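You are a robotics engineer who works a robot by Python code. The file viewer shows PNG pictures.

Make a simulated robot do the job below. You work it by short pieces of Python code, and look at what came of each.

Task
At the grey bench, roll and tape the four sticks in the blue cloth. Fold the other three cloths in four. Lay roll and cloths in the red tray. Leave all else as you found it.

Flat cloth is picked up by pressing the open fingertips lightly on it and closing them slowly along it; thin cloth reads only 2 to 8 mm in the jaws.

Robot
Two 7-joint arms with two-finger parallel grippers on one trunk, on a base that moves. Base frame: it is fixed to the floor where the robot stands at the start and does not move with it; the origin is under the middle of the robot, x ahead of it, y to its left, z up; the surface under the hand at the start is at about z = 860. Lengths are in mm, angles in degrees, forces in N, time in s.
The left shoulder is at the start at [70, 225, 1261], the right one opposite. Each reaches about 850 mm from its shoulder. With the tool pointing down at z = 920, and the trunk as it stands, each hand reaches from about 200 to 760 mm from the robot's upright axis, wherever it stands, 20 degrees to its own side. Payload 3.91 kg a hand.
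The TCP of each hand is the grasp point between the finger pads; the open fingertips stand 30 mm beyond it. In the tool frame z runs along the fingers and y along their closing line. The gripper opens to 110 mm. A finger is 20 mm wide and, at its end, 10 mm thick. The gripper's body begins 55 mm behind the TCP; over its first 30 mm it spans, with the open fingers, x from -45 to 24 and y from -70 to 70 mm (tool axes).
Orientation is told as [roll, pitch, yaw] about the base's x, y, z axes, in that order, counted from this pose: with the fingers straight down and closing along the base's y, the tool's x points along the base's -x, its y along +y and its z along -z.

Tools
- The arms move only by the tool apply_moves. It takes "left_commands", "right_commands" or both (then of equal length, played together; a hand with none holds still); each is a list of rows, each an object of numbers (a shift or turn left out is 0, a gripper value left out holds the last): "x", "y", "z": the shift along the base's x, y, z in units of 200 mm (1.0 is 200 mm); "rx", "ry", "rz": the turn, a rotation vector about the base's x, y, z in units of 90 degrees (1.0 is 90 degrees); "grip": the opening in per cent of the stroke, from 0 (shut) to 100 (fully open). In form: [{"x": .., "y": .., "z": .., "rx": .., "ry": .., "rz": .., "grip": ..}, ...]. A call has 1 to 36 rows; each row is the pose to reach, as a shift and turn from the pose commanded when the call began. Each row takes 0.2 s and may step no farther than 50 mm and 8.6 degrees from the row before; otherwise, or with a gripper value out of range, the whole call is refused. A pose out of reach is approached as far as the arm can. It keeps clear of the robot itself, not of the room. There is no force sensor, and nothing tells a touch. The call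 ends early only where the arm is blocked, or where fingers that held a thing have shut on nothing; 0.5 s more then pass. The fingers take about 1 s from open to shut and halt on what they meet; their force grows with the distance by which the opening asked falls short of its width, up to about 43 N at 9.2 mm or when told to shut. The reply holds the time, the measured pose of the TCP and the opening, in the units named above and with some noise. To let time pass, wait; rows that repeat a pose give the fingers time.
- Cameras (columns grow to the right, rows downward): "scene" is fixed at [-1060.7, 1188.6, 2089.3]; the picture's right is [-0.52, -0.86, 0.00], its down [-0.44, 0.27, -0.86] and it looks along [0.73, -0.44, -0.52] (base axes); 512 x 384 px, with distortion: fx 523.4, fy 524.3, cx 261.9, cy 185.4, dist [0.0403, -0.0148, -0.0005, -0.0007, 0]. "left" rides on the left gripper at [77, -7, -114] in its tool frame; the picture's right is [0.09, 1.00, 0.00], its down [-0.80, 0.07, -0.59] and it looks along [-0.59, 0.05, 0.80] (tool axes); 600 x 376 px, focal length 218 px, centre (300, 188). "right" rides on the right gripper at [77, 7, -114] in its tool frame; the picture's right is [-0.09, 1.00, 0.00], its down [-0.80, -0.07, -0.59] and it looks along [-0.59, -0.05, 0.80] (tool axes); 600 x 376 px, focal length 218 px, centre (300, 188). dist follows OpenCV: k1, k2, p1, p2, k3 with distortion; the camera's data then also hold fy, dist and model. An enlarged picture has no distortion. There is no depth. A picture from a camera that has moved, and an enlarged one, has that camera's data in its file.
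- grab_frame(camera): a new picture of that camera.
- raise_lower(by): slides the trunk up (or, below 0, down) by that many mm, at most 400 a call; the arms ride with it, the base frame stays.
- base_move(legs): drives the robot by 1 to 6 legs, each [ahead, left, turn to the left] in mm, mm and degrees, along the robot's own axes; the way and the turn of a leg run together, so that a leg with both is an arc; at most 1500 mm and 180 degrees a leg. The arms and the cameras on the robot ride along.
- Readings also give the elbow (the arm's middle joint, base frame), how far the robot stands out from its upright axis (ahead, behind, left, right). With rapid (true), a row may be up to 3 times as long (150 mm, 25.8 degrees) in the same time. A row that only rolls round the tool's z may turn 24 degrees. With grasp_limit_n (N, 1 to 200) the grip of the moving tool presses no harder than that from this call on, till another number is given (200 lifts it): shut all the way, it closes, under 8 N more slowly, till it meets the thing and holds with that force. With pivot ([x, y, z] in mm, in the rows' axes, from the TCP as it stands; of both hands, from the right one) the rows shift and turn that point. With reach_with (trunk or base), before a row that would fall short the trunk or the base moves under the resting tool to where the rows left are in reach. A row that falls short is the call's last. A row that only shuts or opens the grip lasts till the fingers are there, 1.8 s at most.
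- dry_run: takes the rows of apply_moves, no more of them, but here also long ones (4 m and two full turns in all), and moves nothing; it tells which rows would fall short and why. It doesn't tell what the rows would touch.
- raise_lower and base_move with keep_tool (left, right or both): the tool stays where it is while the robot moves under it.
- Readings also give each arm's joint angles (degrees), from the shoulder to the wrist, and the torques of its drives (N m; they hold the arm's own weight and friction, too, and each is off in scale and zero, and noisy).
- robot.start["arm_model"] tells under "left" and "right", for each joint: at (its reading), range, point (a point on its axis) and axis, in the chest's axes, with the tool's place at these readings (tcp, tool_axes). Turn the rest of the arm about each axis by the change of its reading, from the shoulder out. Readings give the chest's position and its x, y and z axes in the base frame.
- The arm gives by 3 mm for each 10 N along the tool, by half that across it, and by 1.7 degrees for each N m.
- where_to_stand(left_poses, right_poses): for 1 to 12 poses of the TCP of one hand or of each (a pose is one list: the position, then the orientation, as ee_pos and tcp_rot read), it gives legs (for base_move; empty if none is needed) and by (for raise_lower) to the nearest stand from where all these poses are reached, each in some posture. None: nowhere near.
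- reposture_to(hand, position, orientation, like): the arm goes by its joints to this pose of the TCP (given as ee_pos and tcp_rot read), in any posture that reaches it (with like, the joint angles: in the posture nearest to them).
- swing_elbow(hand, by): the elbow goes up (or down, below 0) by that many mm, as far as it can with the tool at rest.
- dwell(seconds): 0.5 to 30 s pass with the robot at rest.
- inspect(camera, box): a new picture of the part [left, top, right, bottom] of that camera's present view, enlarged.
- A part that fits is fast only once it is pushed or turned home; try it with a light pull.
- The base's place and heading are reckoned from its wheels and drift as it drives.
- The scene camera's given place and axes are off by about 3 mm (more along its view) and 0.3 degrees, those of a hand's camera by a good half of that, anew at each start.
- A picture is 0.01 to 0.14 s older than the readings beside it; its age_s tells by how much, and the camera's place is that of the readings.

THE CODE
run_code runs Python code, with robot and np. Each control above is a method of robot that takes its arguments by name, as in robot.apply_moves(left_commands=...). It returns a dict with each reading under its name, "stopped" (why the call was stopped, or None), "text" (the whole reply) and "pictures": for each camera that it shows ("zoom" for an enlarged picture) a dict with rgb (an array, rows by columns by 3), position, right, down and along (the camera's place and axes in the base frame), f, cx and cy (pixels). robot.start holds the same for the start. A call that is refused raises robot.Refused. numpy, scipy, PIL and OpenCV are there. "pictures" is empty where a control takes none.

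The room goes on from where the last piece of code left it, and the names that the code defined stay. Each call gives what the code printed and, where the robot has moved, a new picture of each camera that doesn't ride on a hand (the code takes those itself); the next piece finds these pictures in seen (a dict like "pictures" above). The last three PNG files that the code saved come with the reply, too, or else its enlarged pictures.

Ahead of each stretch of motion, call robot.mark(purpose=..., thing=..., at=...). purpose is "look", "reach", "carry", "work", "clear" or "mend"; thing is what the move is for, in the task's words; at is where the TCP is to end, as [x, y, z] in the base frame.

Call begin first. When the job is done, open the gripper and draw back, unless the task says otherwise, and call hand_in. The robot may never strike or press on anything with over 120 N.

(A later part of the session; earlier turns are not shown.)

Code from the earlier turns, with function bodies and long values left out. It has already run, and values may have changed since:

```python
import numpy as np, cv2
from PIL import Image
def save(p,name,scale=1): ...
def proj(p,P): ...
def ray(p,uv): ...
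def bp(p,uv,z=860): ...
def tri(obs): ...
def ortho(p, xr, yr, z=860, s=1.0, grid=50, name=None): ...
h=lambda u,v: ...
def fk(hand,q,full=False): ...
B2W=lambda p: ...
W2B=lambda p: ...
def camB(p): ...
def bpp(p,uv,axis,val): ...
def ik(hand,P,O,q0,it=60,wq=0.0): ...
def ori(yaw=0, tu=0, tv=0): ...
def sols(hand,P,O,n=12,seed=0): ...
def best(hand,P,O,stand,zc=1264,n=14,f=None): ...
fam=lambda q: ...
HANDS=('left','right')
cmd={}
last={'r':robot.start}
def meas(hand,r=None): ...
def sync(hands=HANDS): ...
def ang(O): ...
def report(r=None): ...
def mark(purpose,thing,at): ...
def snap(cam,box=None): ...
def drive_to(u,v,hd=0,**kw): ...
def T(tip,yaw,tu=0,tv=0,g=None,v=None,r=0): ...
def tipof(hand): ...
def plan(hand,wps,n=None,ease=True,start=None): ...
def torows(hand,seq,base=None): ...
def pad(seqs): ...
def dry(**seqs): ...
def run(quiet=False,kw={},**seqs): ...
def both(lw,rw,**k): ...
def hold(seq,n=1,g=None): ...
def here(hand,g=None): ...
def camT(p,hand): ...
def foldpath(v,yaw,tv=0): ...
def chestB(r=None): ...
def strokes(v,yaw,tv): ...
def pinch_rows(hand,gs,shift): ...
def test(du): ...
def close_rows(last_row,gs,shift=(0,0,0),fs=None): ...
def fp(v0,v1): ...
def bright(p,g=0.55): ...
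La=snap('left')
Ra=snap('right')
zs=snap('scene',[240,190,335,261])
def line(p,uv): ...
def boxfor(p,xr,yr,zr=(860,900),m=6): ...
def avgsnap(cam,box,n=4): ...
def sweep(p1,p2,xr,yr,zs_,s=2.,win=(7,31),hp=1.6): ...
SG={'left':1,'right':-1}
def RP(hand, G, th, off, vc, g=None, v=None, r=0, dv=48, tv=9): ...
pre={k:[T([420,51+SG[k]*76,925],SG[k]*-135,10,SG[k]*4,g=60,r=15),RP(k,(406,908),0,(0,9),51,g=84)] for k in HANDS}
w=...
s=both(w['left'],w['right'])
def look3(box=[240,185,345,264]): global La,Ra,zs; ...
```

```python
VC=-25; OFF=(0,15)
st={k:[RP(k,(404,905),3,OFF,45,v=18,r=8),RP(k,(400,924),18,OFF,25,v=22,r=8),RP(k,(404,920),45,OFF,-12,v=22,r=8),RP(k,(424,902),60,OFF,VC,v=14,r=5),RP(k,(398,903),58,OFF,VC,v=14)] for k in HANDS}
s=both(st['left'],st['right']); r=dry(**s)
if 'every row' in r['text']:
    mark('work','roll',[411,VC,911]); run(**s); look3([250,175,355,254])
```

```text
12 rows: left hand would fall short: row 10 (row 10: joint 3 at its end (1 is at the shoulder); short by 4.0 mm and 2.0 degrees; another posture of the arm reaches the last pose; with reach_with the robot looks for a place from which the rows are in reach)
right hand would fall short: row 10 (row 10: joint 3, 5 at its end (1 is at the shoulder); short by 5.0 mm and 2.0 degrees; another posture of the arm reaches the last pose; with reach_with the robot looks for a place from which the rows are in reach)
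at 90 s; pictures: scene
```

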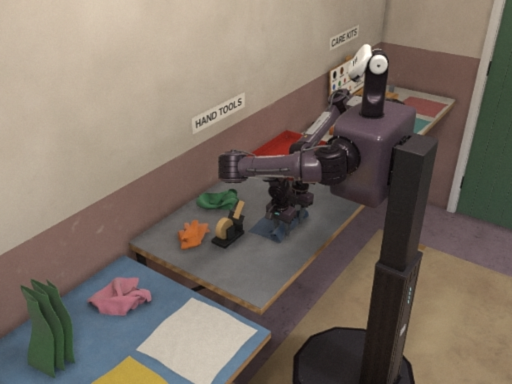

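```python
st={k:[RP(k,(402,905),3,OFF,45,v=18,r=8),RP(k,(395,924),18,OFF,25,v=22,r=8),RP(k,(398,920),43,OFF,-12,v=22,r=8),RP(k,(418,901),55,OFF,VC,v=14,r=5),RP(k,(396,902),57,OFF,VC,v=14)] for k in HANDS}
s=both(st['left'],st['right']); r=dry(**s)
if 'every row' in r['text']:
    mark('work','roll',[409,VC,910]); run(**s); look3([250,175,355,254])
```

```text
11 rows: every row is in reach
t 92.8 stopped None
left [407.8  27.  909.3] [-90.1  56.8   9. ] err [-0.5 -2.5 -0.7] w 33.8 q [  78.  -13. -138.   48.  -66.   74.   62.]
right [408.6 -78.7 909.3] [90.2 56.9 -9. ] err [ 0.3 -1.8 -0.7] w 33.4 q [  83.    9. -140.   64.  -72.   67.   46.]
stand [57.1 54.3] -0.1 chest z 1333.5
at 93 s; pictures: scene, a.png, b.png, c.png
```

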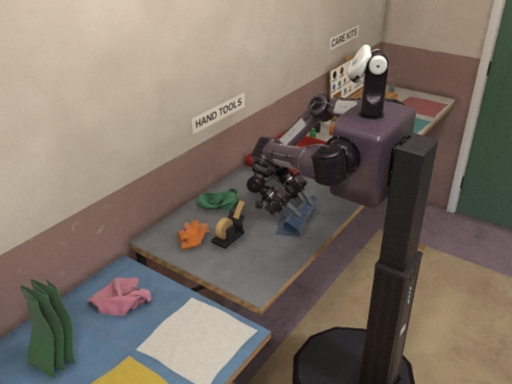

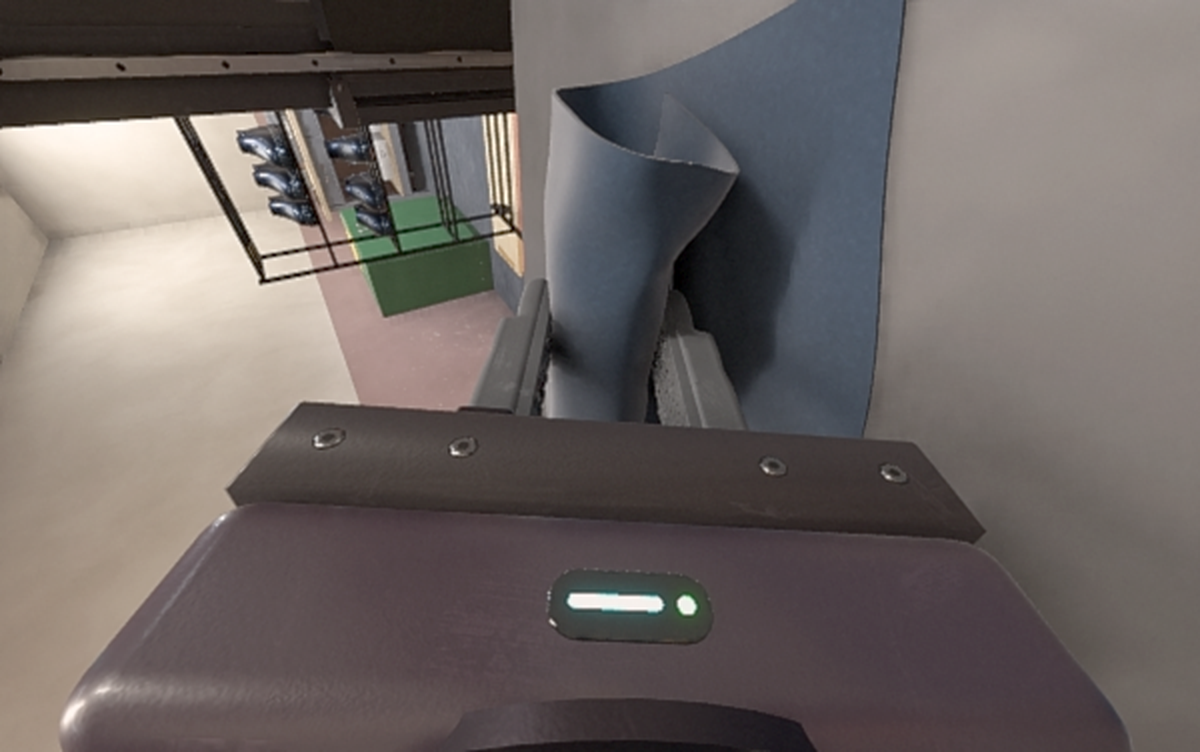

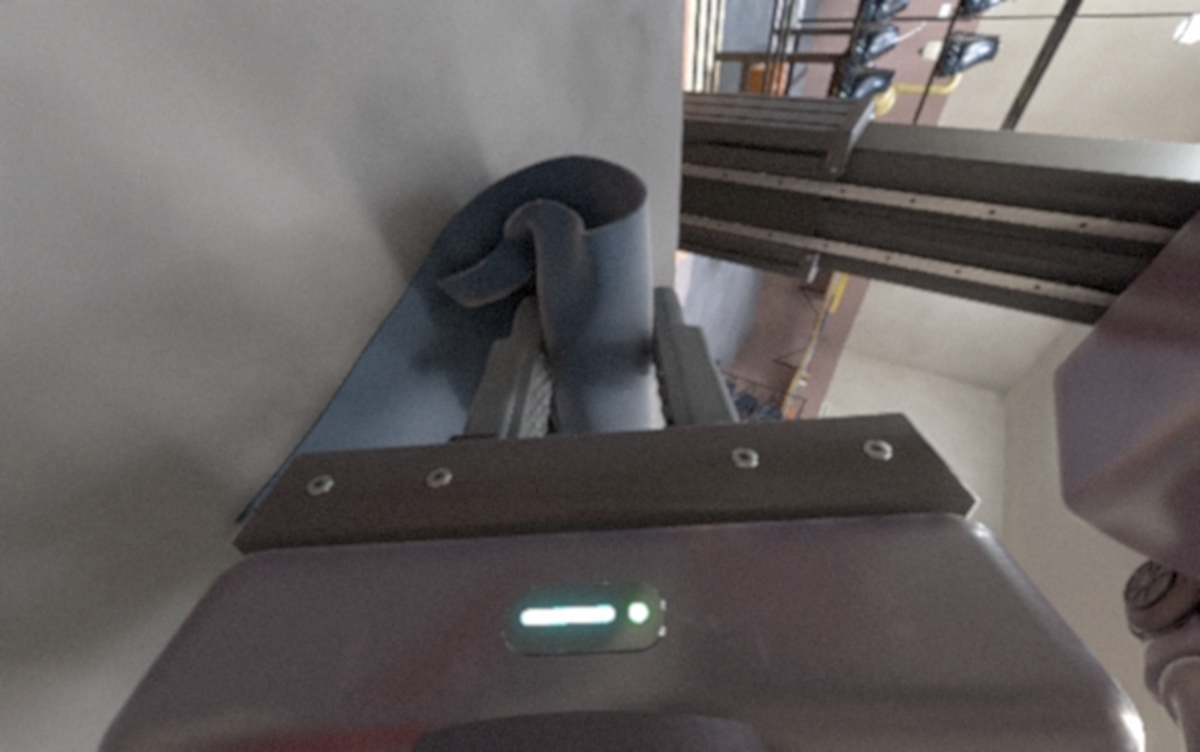

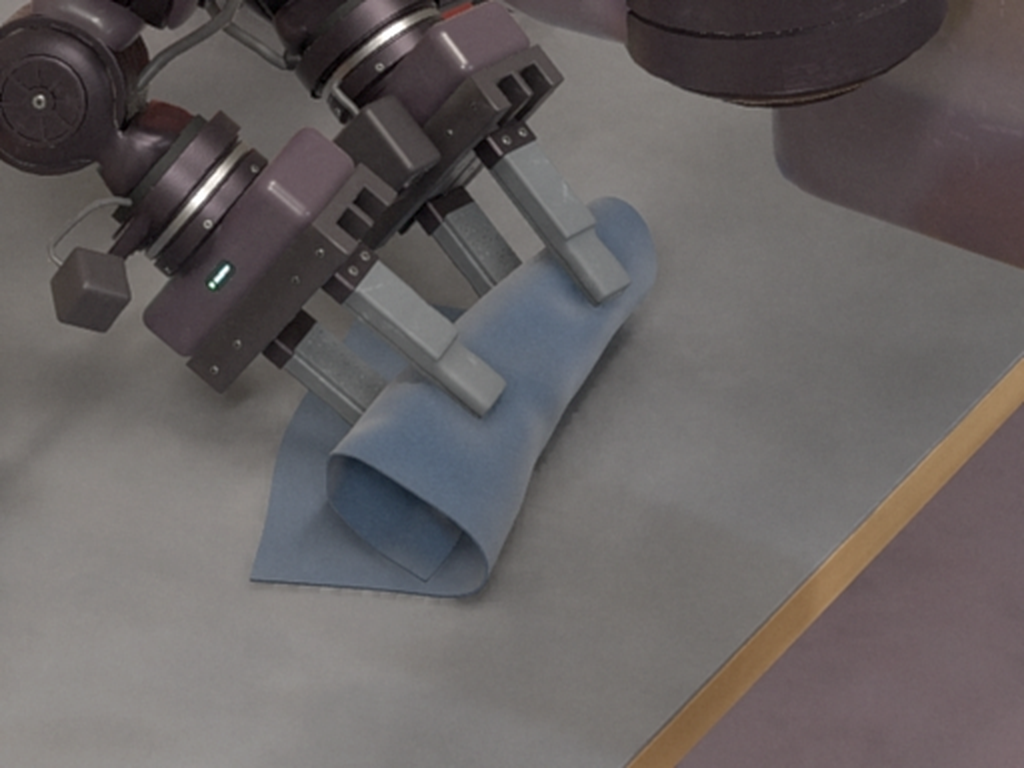

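```python
def toolpt(hand,p): P,O=meas(hand); return P+O@np.array(p,float)
def finger_pts(hand):
    w=last['r'][hand+'_grip_width']/2
    return np.array([toolpt(hand,[x,s*(w+y),z]) for s in (-1,1) for x in (-10,10) for y,z in ((0,30),(10,30),(14,1),(14,-40))])
def overlay(p,pts,name,scale=2,off=(0,0,0),g=.8):
    im=np.ascontiguousarray(np.array(Image.fromarray(bright(p,g)).resize((p['rgb'].shape[1]*scale,p['rgb'].shape[0]*scale),Image.LANCZOS)))
    for uv in proj(p,np.array(pts)+np.array(off)):
        if np.isfinite(uv).all(): cv2.circle(im,(int((uv[0]+.25)*scale),int((uv[1]+.25)*scale)),2,(255,0,0),-1)
    Image.fromarray(im).save(name)
zs2=snap('scene',[268,195,328,240])
overlay(zs2,np.vstack([finger_pts('left'),finger_pts('right')]),'c.png')
zl=snap('left',[220,20,460,215]); zr=snap('right',[160,60,400,215])
Image.fromarray(bright(zl,.55)).resize((1200,752),Image.LANCZOS).save('a.png'); Image.fromarray(bright(zr,.55)).resize((1200,752),Image.LANCZOS).save('b.png')
```

```text
at 93 s; pictures: c.png, a.png, b.png
```

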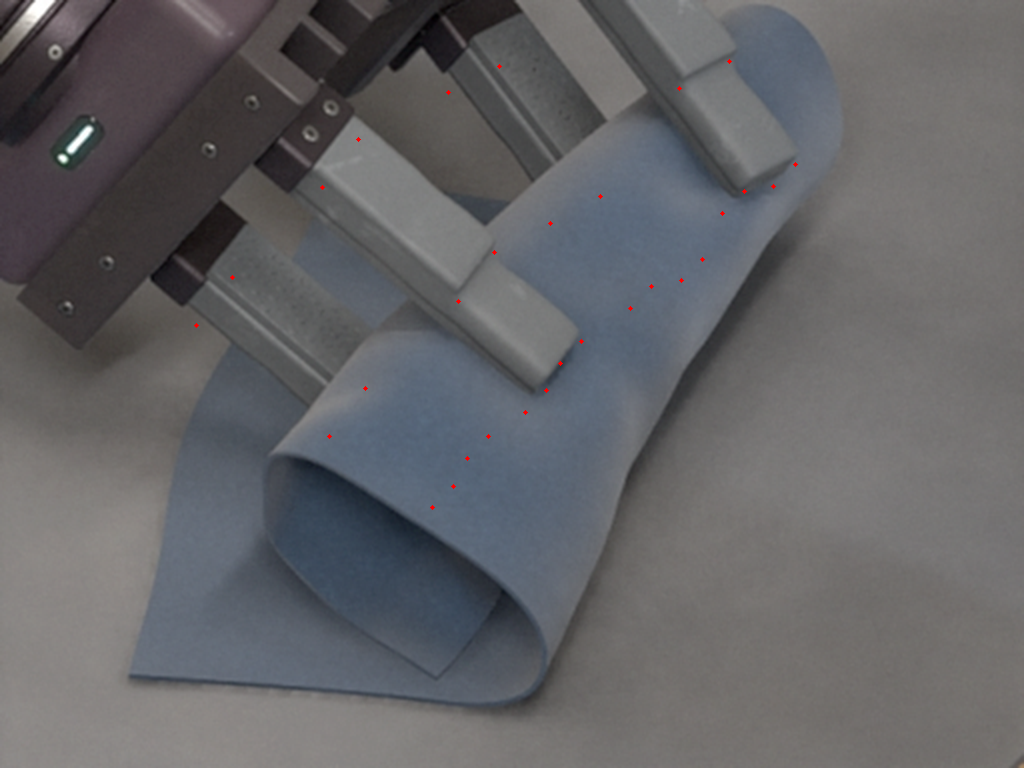

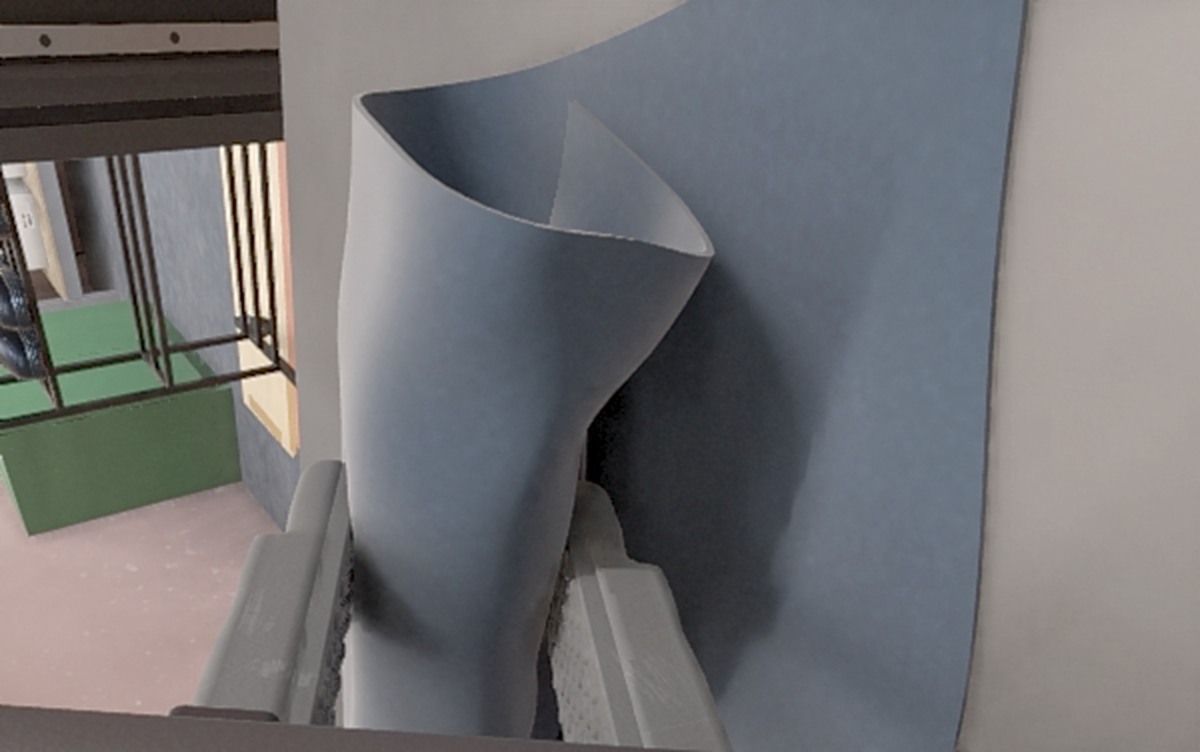

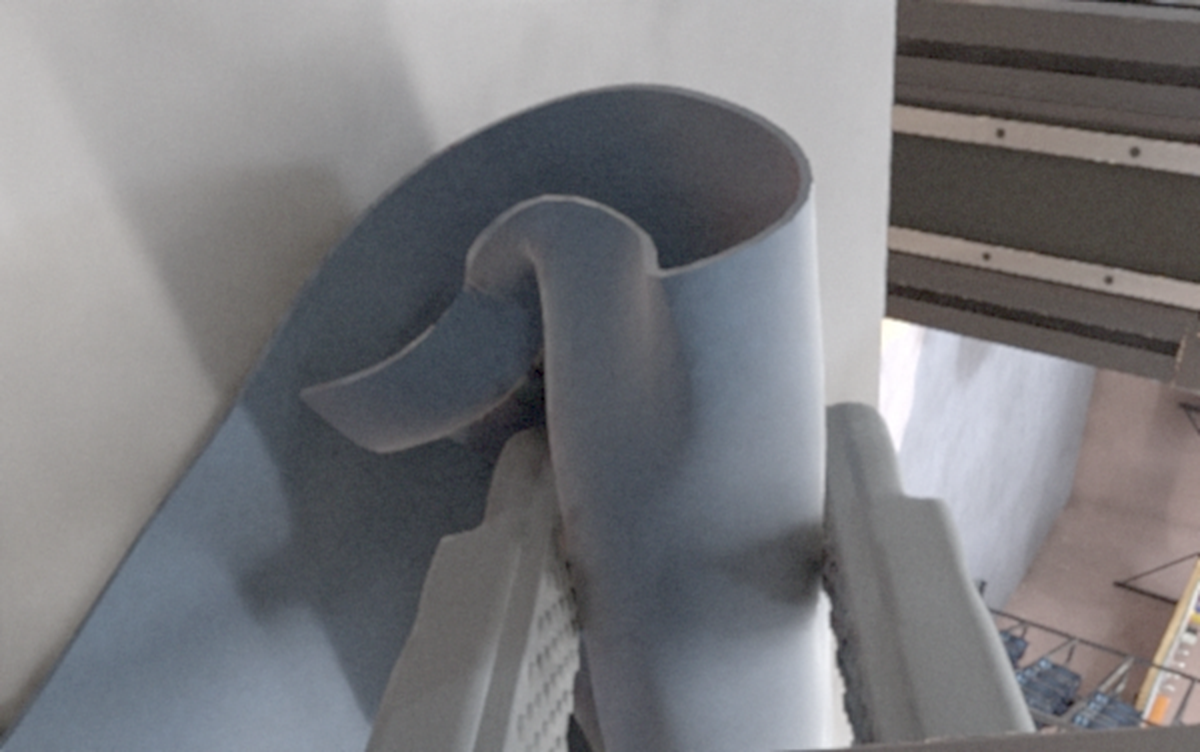

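```python
zl=avgsnap('left',[300,100,400,170],6); zr=avgsnap('right',[215,115,315,180],6)
def br2(p,gain=3.5,g=.7): return (255*np.clip(p['rgb']/255.*gain,0,1)**g).astype(np.uint8)
Image.fromarray(br2(zl)).resize((1200,752),Image.LANCZOS).save('a.png'); Image.fromarray(br2(zr)).resize((1200,752),Image.LANCZOS).save('b.png')
zl2=avgsnap('left',[280,165,380,228],6); zr2=avgsnap('right',[230,165,330,228],6)
Image.fromarray(np.hstack([br2(zl2),br2(zr2)])).save('c.png')
```

```text
at 93 s; pictures: a.png, b.png, c.png
```

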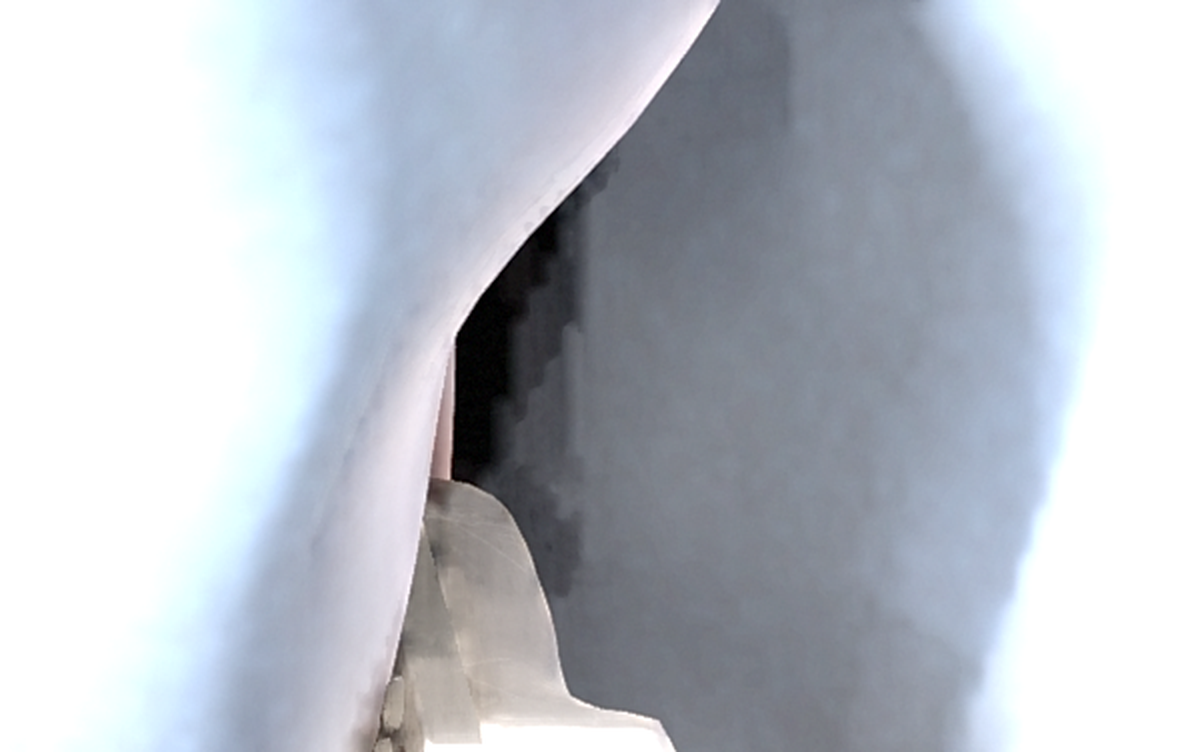

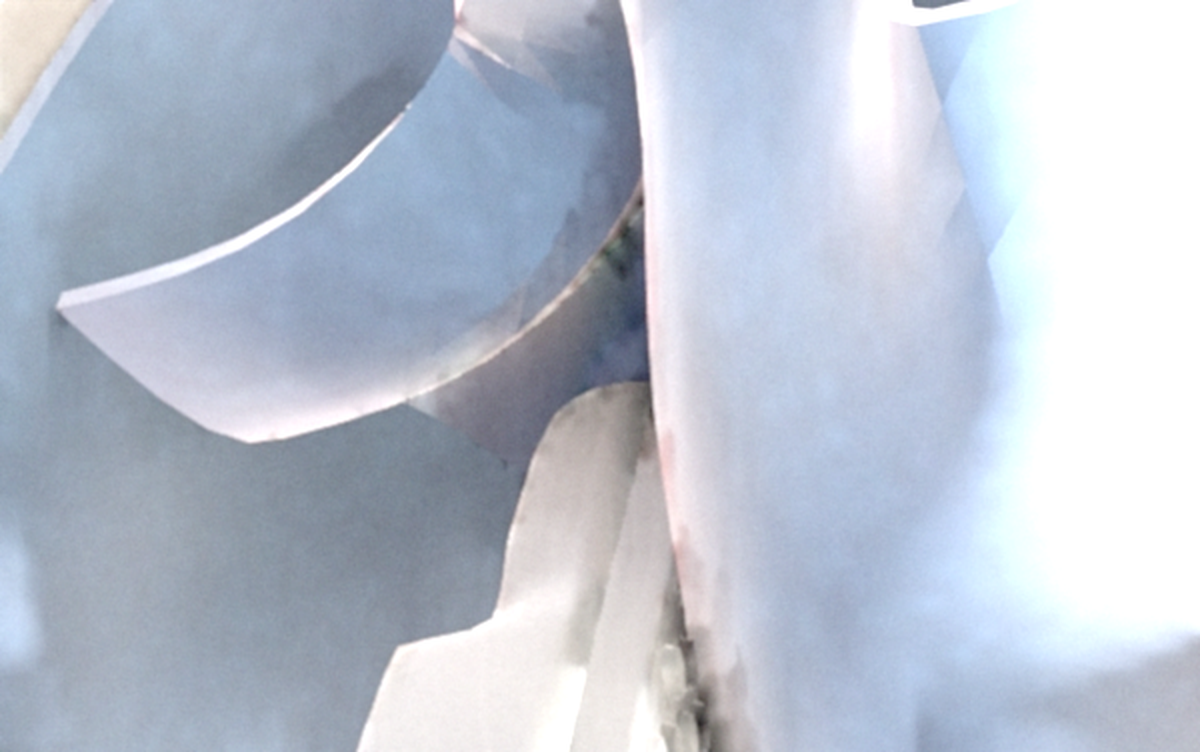

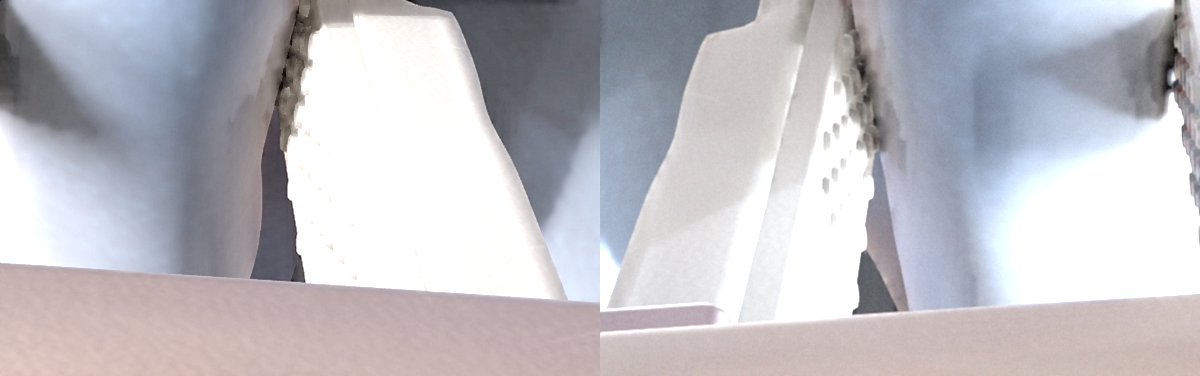

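```python
mark('work','roll',[349,13,910])
c0={k:(cmd[k][0]-meas(k)[0]) for k in HANDS}
drive_to(-3,92)
for k in HANDS: cmd[k]=(cmd[k][0]+c0[k],cmd[k][1])
look3([255,185,360,264])
print(tipof('left'),tipof('right'))
```

```text
t 96.8 stopped None
left [348.8  65.  909.6] [-90.   56.7   9.1] err [0. 0. 0.] w 33.8 q [  80.  -11. -139.   52.  -59.   75.   68.]
right [350.  -40.8 909.4] [90.4 56.9 -8.9] err [0. 0. 0.] w 33.4 q [  83.    8. -140.   63.  -72.   67.   46.]
stand [-1. 92.] 0.2 chest z 1335.1
[324.5  62.8 894. ] [324.8 -34.4 893.9]
at 97 s; pictures: scene, a.png, b.png, c.png
```

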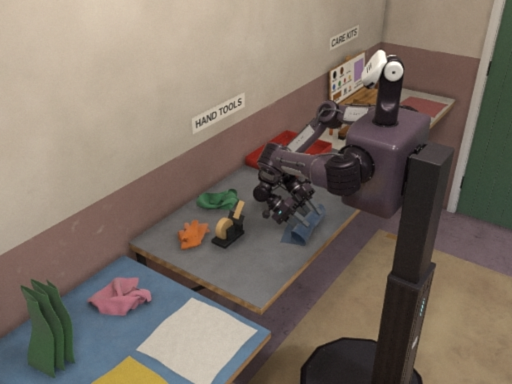

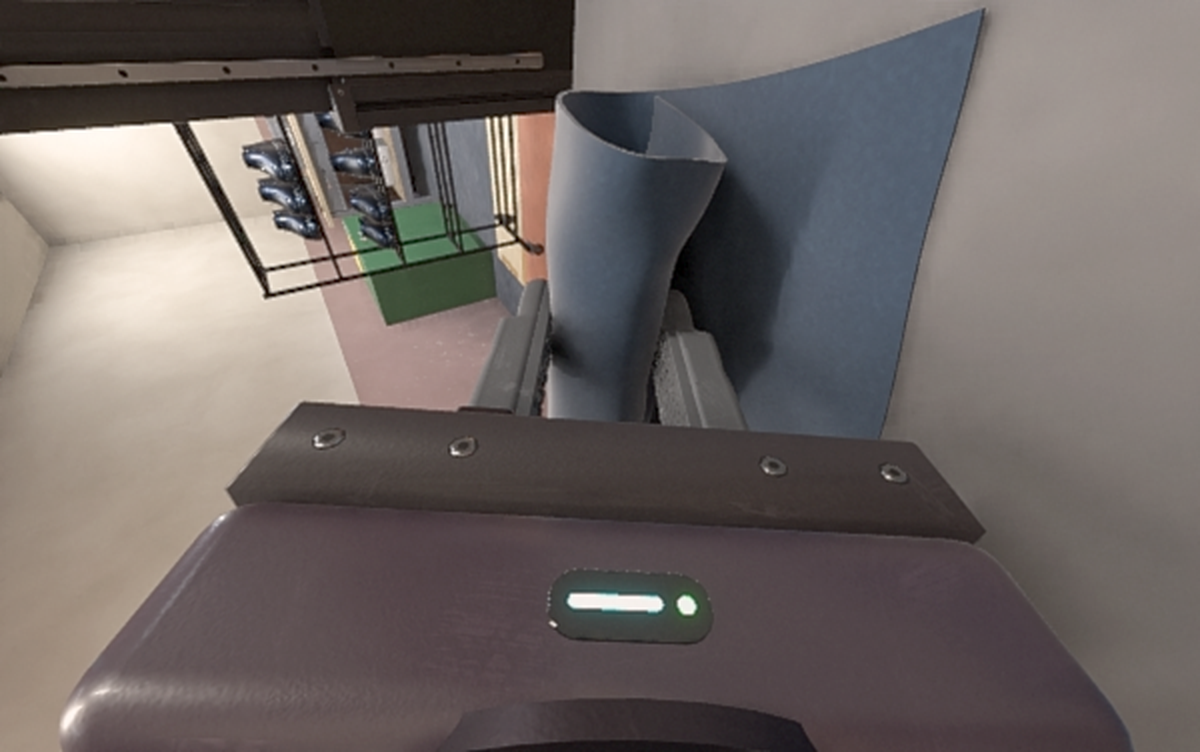

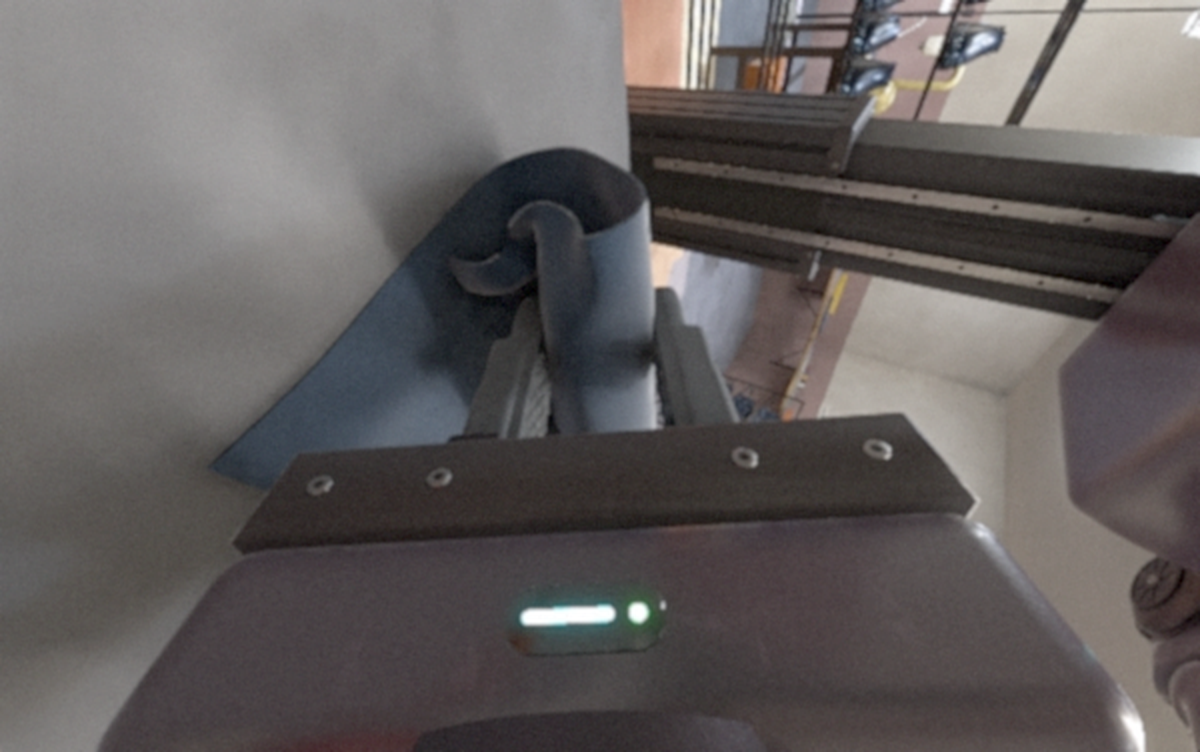

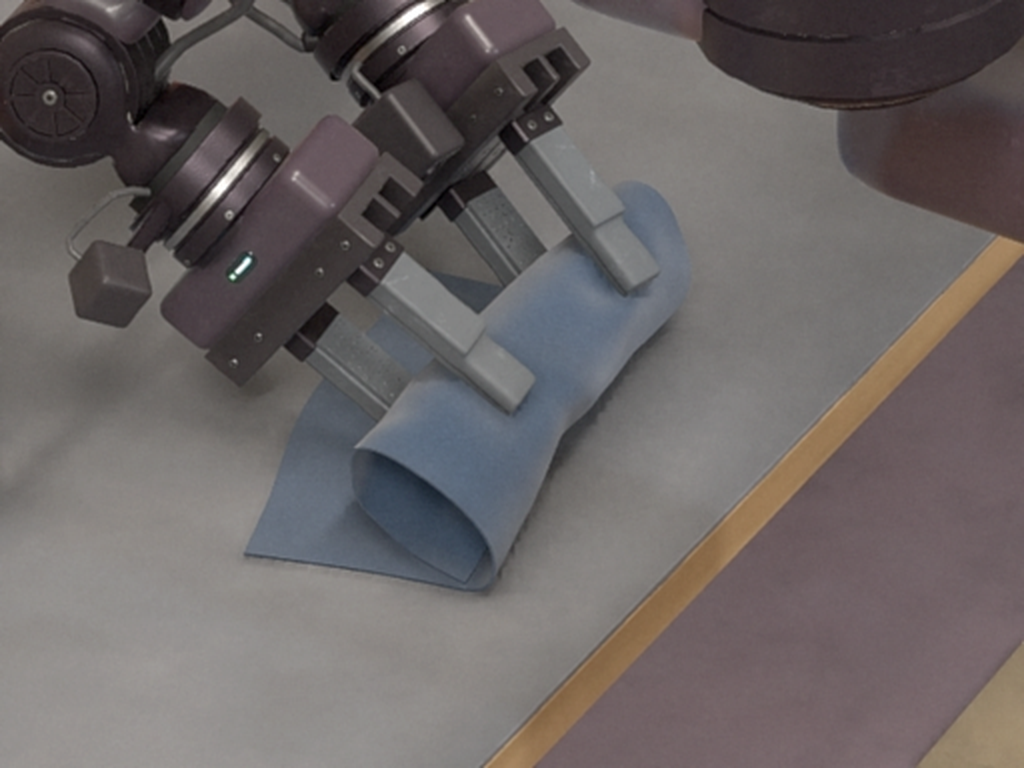

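```python
print('far L',bp(La,h(985,8),861),bp(zs,h(246,554),861),'far R',bp(Ra,h(211,467),861))
print('inner L',tri([(La,h(657,95)),(zs,h(466,582))]))
print('L edge',[bp(La,h(*p),861).round() for p in [(900,35),(800,68),(700,88)]],'far hem',[bp(La,h(*p),861).round() for p in [(950,140),(920,260),(885,420)]])
print('R edge',[bp(Ra,h(*p),861).round() for p in [(300,380),(400,270),(450,212)]])
for uv in [(525,505),(562,432),(600,392),(640,342)]:
    print('rear sil',[bp(zs,h(*uv),z).round() for z in (861,870,880)])
print('top sil',[bp(zs,h(520,272),z).round() for z in (900,910,920)])
print('L end front',tri([(La,h(726,162)),(zs,h(356,500))]),'top',tri([(La,h(640,158)),(zs,h(360,447))]))
overlay(zs,np.vstack([finger_pts('left'),finger_pts('right')]),'c.png')
```

```text
far L [381.5 155.2 861. ] [384.  148.2 861. ] far R [435.1 -57.5 861. ]
inner L (array([300.2, 121.5, 865.2]), [array([-2.5,  2.4]), array([-1.9,  2. ])])
L edge [array([369., 149., 861.]), array([349., 140., 861.]), array([317., 128., 861.])] far hem [array([388., 136., 861.]), array([396., 114., 861.]), array([412.,  74., 861.])]
R edge [array([410., -63., 861.]), array([374., -73., 861.]), array([351., -80., 861.])]
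rear sil [array([310.,  57., 861.]), array([304.,  68., 870.]), array([297.,  80., 880.])]
rear sil [array([323.,   5., 861.]), array([317.,  16., 870.]), array([310.,  28., 880.])]
rear sil [array([324., -28., 861.]), array([318., -17., 870.]), array([311.,  -5., 880.])]
rear sil [array([328., -70., 861.]), array([322., -58., 870.]), array([316., -45., 880.])]
top sil [array([368., -35., 900.]), array([361., -22., 910.]), array([354.,  -9., 920.])]
L end front (array([351.8, 120.8, 883. ]), [array([-2.9,  2.3]), array([-1.6,  1.6])]) top (array([350. , 123.2, 909.6]), [array([-5.1,  4.8]), array([-2.3,  3. ])])
at 97 s; pictures: c.png
```

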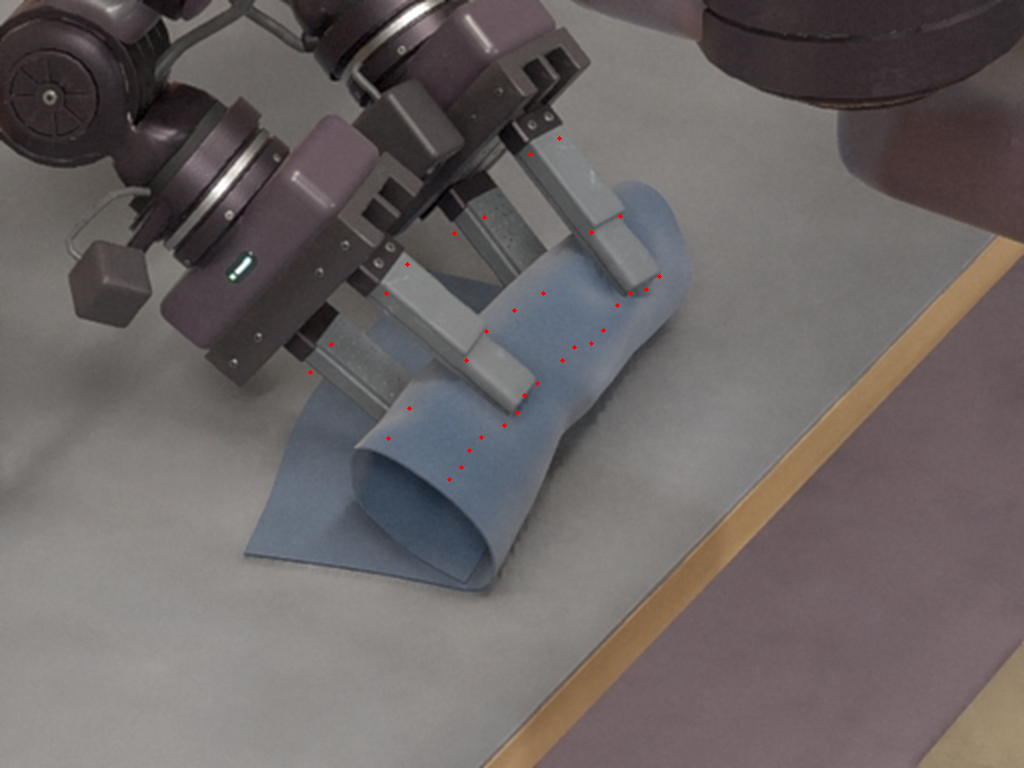

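```python
G=np.array([337.3,902.1]); VC=13
mark('look','roll',[330,155,945])
s=here('left',50)+here('left',50)
s+=plan('left',[RP('left',G,57,(0,-32),VC,v=22,r=12),T([345,105,945],-90,35,22,r=20),T([325,138,922],-90,8,40,g=70)],start=s[-1])
r=dry(left=s)
if 'every row' in r['text']:
    run(left=s); look3([255,185,360,264])
```

```text
13 rows: every row is in reach
t 100.8 stopped None
left [327.6 155.5 944.7] [-90.    7.8  40. ] err [-0.6 -1.8 -0.1] w 70.8 q [  76.   56. -114.  118.  -31.    6.   56.]
right [350.3 -40.6 909.3] [90.2 56.9 -8.9] err [ 0.6 -1.6 -0.8] w 33.4 q [  83.    8. -141.   63.  -72.   68.   46.]
stand [-1.1 92. ] 0.2 chest z 1335.2
at 101 s; pictures: scene, a.png, b.png, c.png
```

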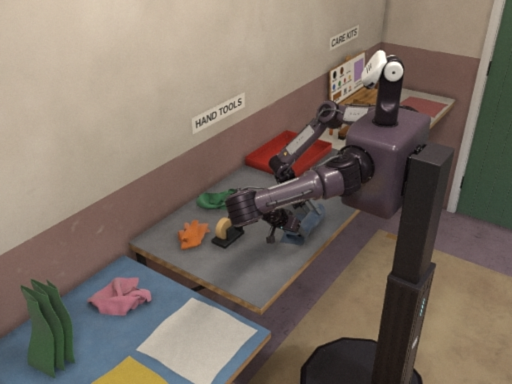

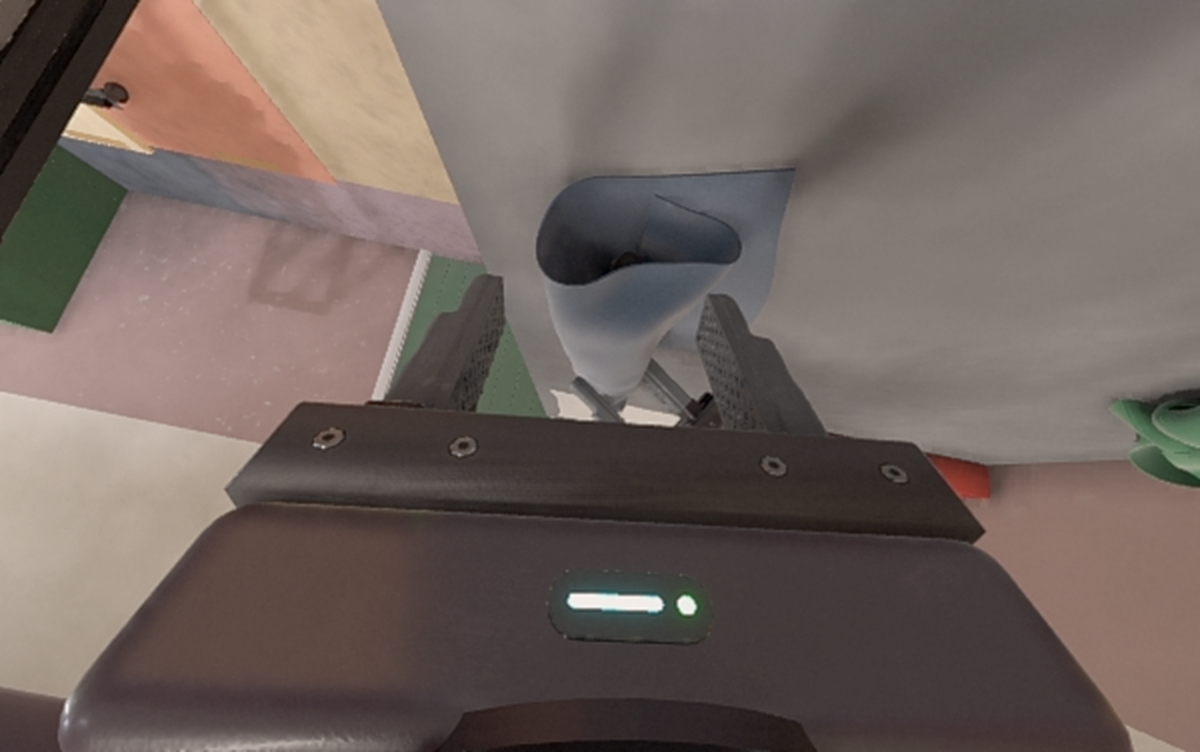

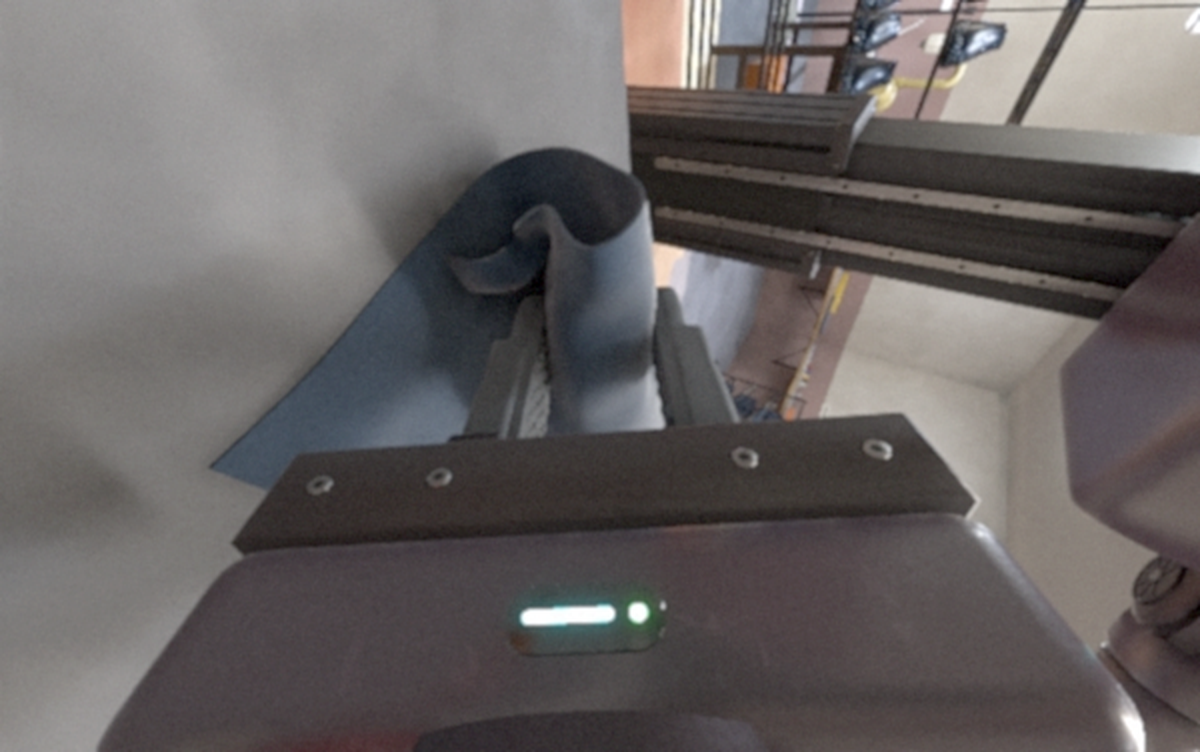

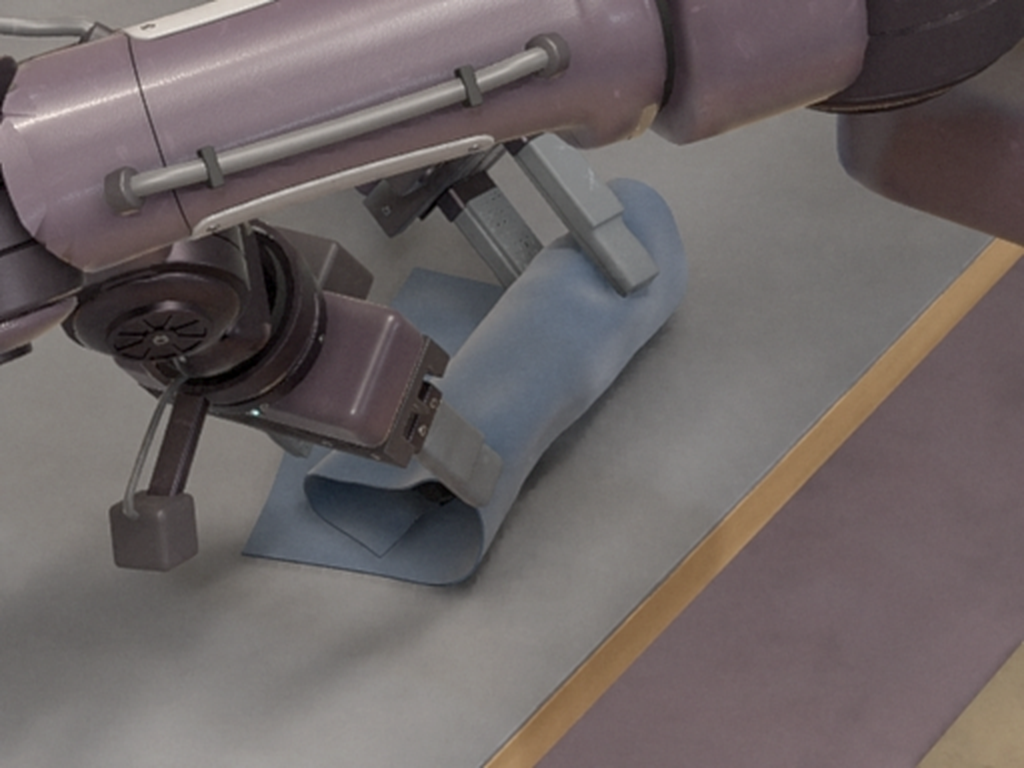

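```python
zl=avgsnap('left',[260,78,385,157],6)
Image.fromarray(br2(zl,2.2,.55)).resize((1200,752),Image.LANCZOS).save('a.png')
zs3=avgsnap('scene',[280,222,320,252],4); Image.fromarray(br2(zs3,1.6,.6)).resize((1024,768),Image.LANCZOS).save('b.png')
print(La['position'])
```

```text
[325.6 287.4 984. ]
at 101 s; pictures: a.png, b.png
```

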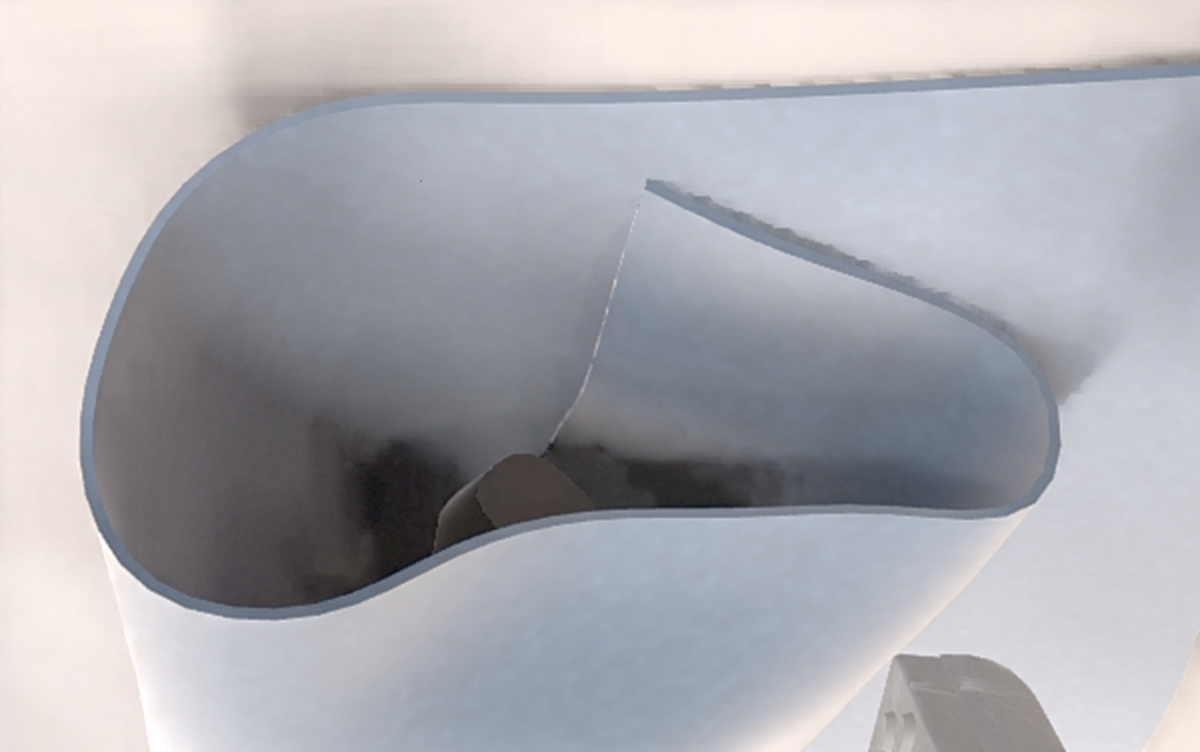

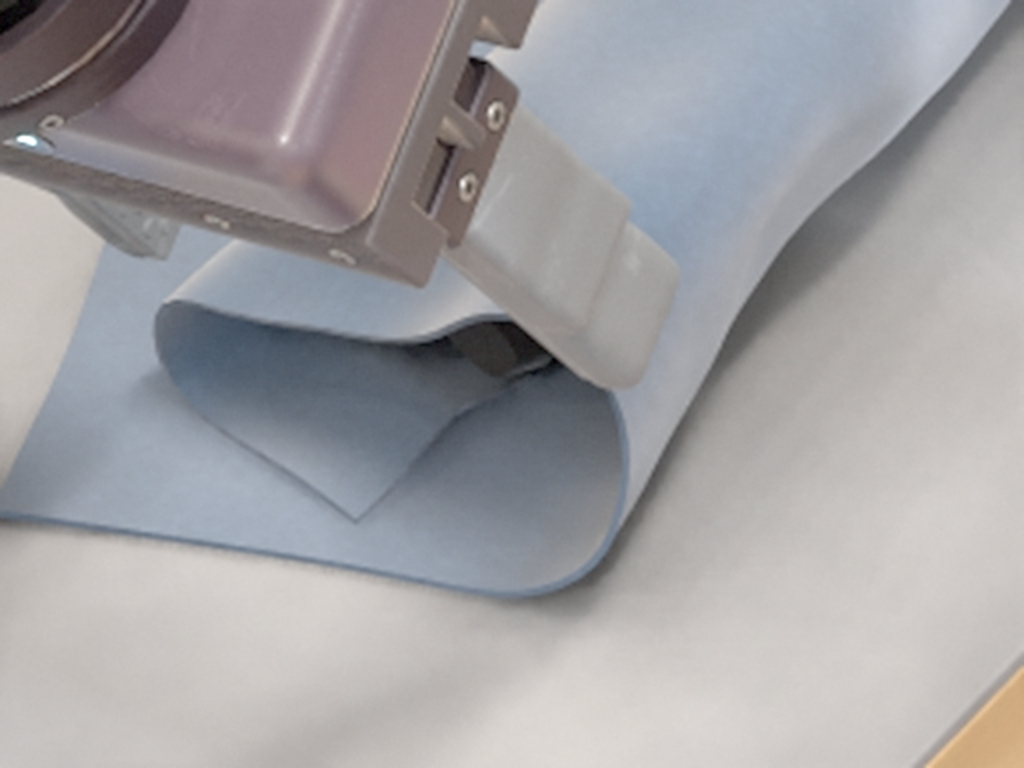

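```python
print('black',tri([(zl,h(535,492)),(zs3,h(485,348))]))
print('inner corner',tri([(zl,h(647,184)),(zs3,h(357,521))]))
for uv in [(700,305),(680,325),(660,342),(645,370)]: print('front sil',[bp(La,h(*uv),z).round() for z in (870,880,890)])
for uv in [(548,300),(558,340),(572,372)]: print('rear sil',[bp(La,h(*uv),z).round() for z in (870,880,890,900)])
for uv in [(455,360),(490,308),(525,265)]: print('top sil',[bp(zs,h(*uv),z).round() for z in (890,900,910)])
for uv in [(500,530),(520,487),(550,445)]: print('rear low',[bp(zs,h(*uv),z).round() for z in (865,875,885)])
```

```text
black (array([334.1,  91.1, 875.3]), [array([ 2.1, 10. ]), array([0.3, 7. ])])
inner corner (array([336.9, 123.8, 861.7]), [array([-0.9, 13.2]), array([-1.8,  7.4])])
front sil [array([380.,  51., 870.]), array([375.,  71., 880.]), array([370.,  92., 890.])]
front sil [array([377.,  15., 870.]), array([372.,  39., 880.]), array([368.,  62., 890.])]
front sil [array([371., -26., 870.]), array([367.,   2., 880.]), array([363.,  29., 890.])]
front sil [array([ 374., -110.,  870.]), array([370., -75., 880.]), array([365., -41., 890.])]
rear sil [array([286.,  10., 870.]), array([289.,  34., 880.]), array([293.,  58., 890.]), array([296.,  83., 900.])]
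rear sil [array([291., -74., 870.]), array([294., -42., 880.]), array([297., -10., 890.]), array([300.,  21., 900.])]
rear sil [array([ 303., -177.,  870.]), array([ 305., -137.,  880.]), array([307., -96., 890.]), array([309., -55., 900.])]
top sil [array([365.,  22., 890.]), array([358.,  35., 900.]), array([351.,  47., 910.])]
top sil [array([372., -18., 890.]), array([365.,  -5., 900.]), array([358.,   7., 910.])]
top sil [array([377., -54., 890.]), array([369., -41., 900.]), array([362., -28., 910.])]
rear low [array([307.,  82., 865.]), array([300.,  93., 875.]), array([294., 105., 885.])]
rear low [array([315.,  52., 865.]), array([308.,  64., 875.]), array([302.,  76., 885.])]
rear low [array([319.,  21., 865.]), array([313.,  33., 875.]), array([306.,  45., 885.])]
at 101 s; pictures: none, as the robot has not moved
```

```python
mark('reach','roll',[333,20,899])
s=plan('left',[T([318,60,938],-90,-10,18,r=20,g=78),T([320,20,925],-90,-18,6,r=12),T([335,20,878.5],-90,-18,6,v=18)])
s+=plan('left',[T([341,20,872.5],-90,-18,6,g=48,v=4)],start=s[-1],ease=False)
s=hold(s,1,g=0)
r=dry(left=s)
if 'every row' in r['text']:
    run(left=s,kw=dict(grasp_limit_n=15)); look3([255,185,360,264])
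```

```text
13 rows: every row is in reach
t 106.5 stopped None
left [330.3  20.8 900.5] [-90.3 -18.    5.9] err [-1.5 -2.3 -0.4] w 36.1 q [  80.   -2. -117.  103.  -63.  -35.  101.]
right [350.2 -41.  909. ] [90.3 56.8 -9. ] err [ 0.5 -2.  -1.1] w 27.0 q [  83.    8. -140.   63.  -72.   67.   46.]
stand [-1.1 92. ] 0.2 chest z 1335.6
at 107 s; pictures: scene, a.png, b.png, c.png
```

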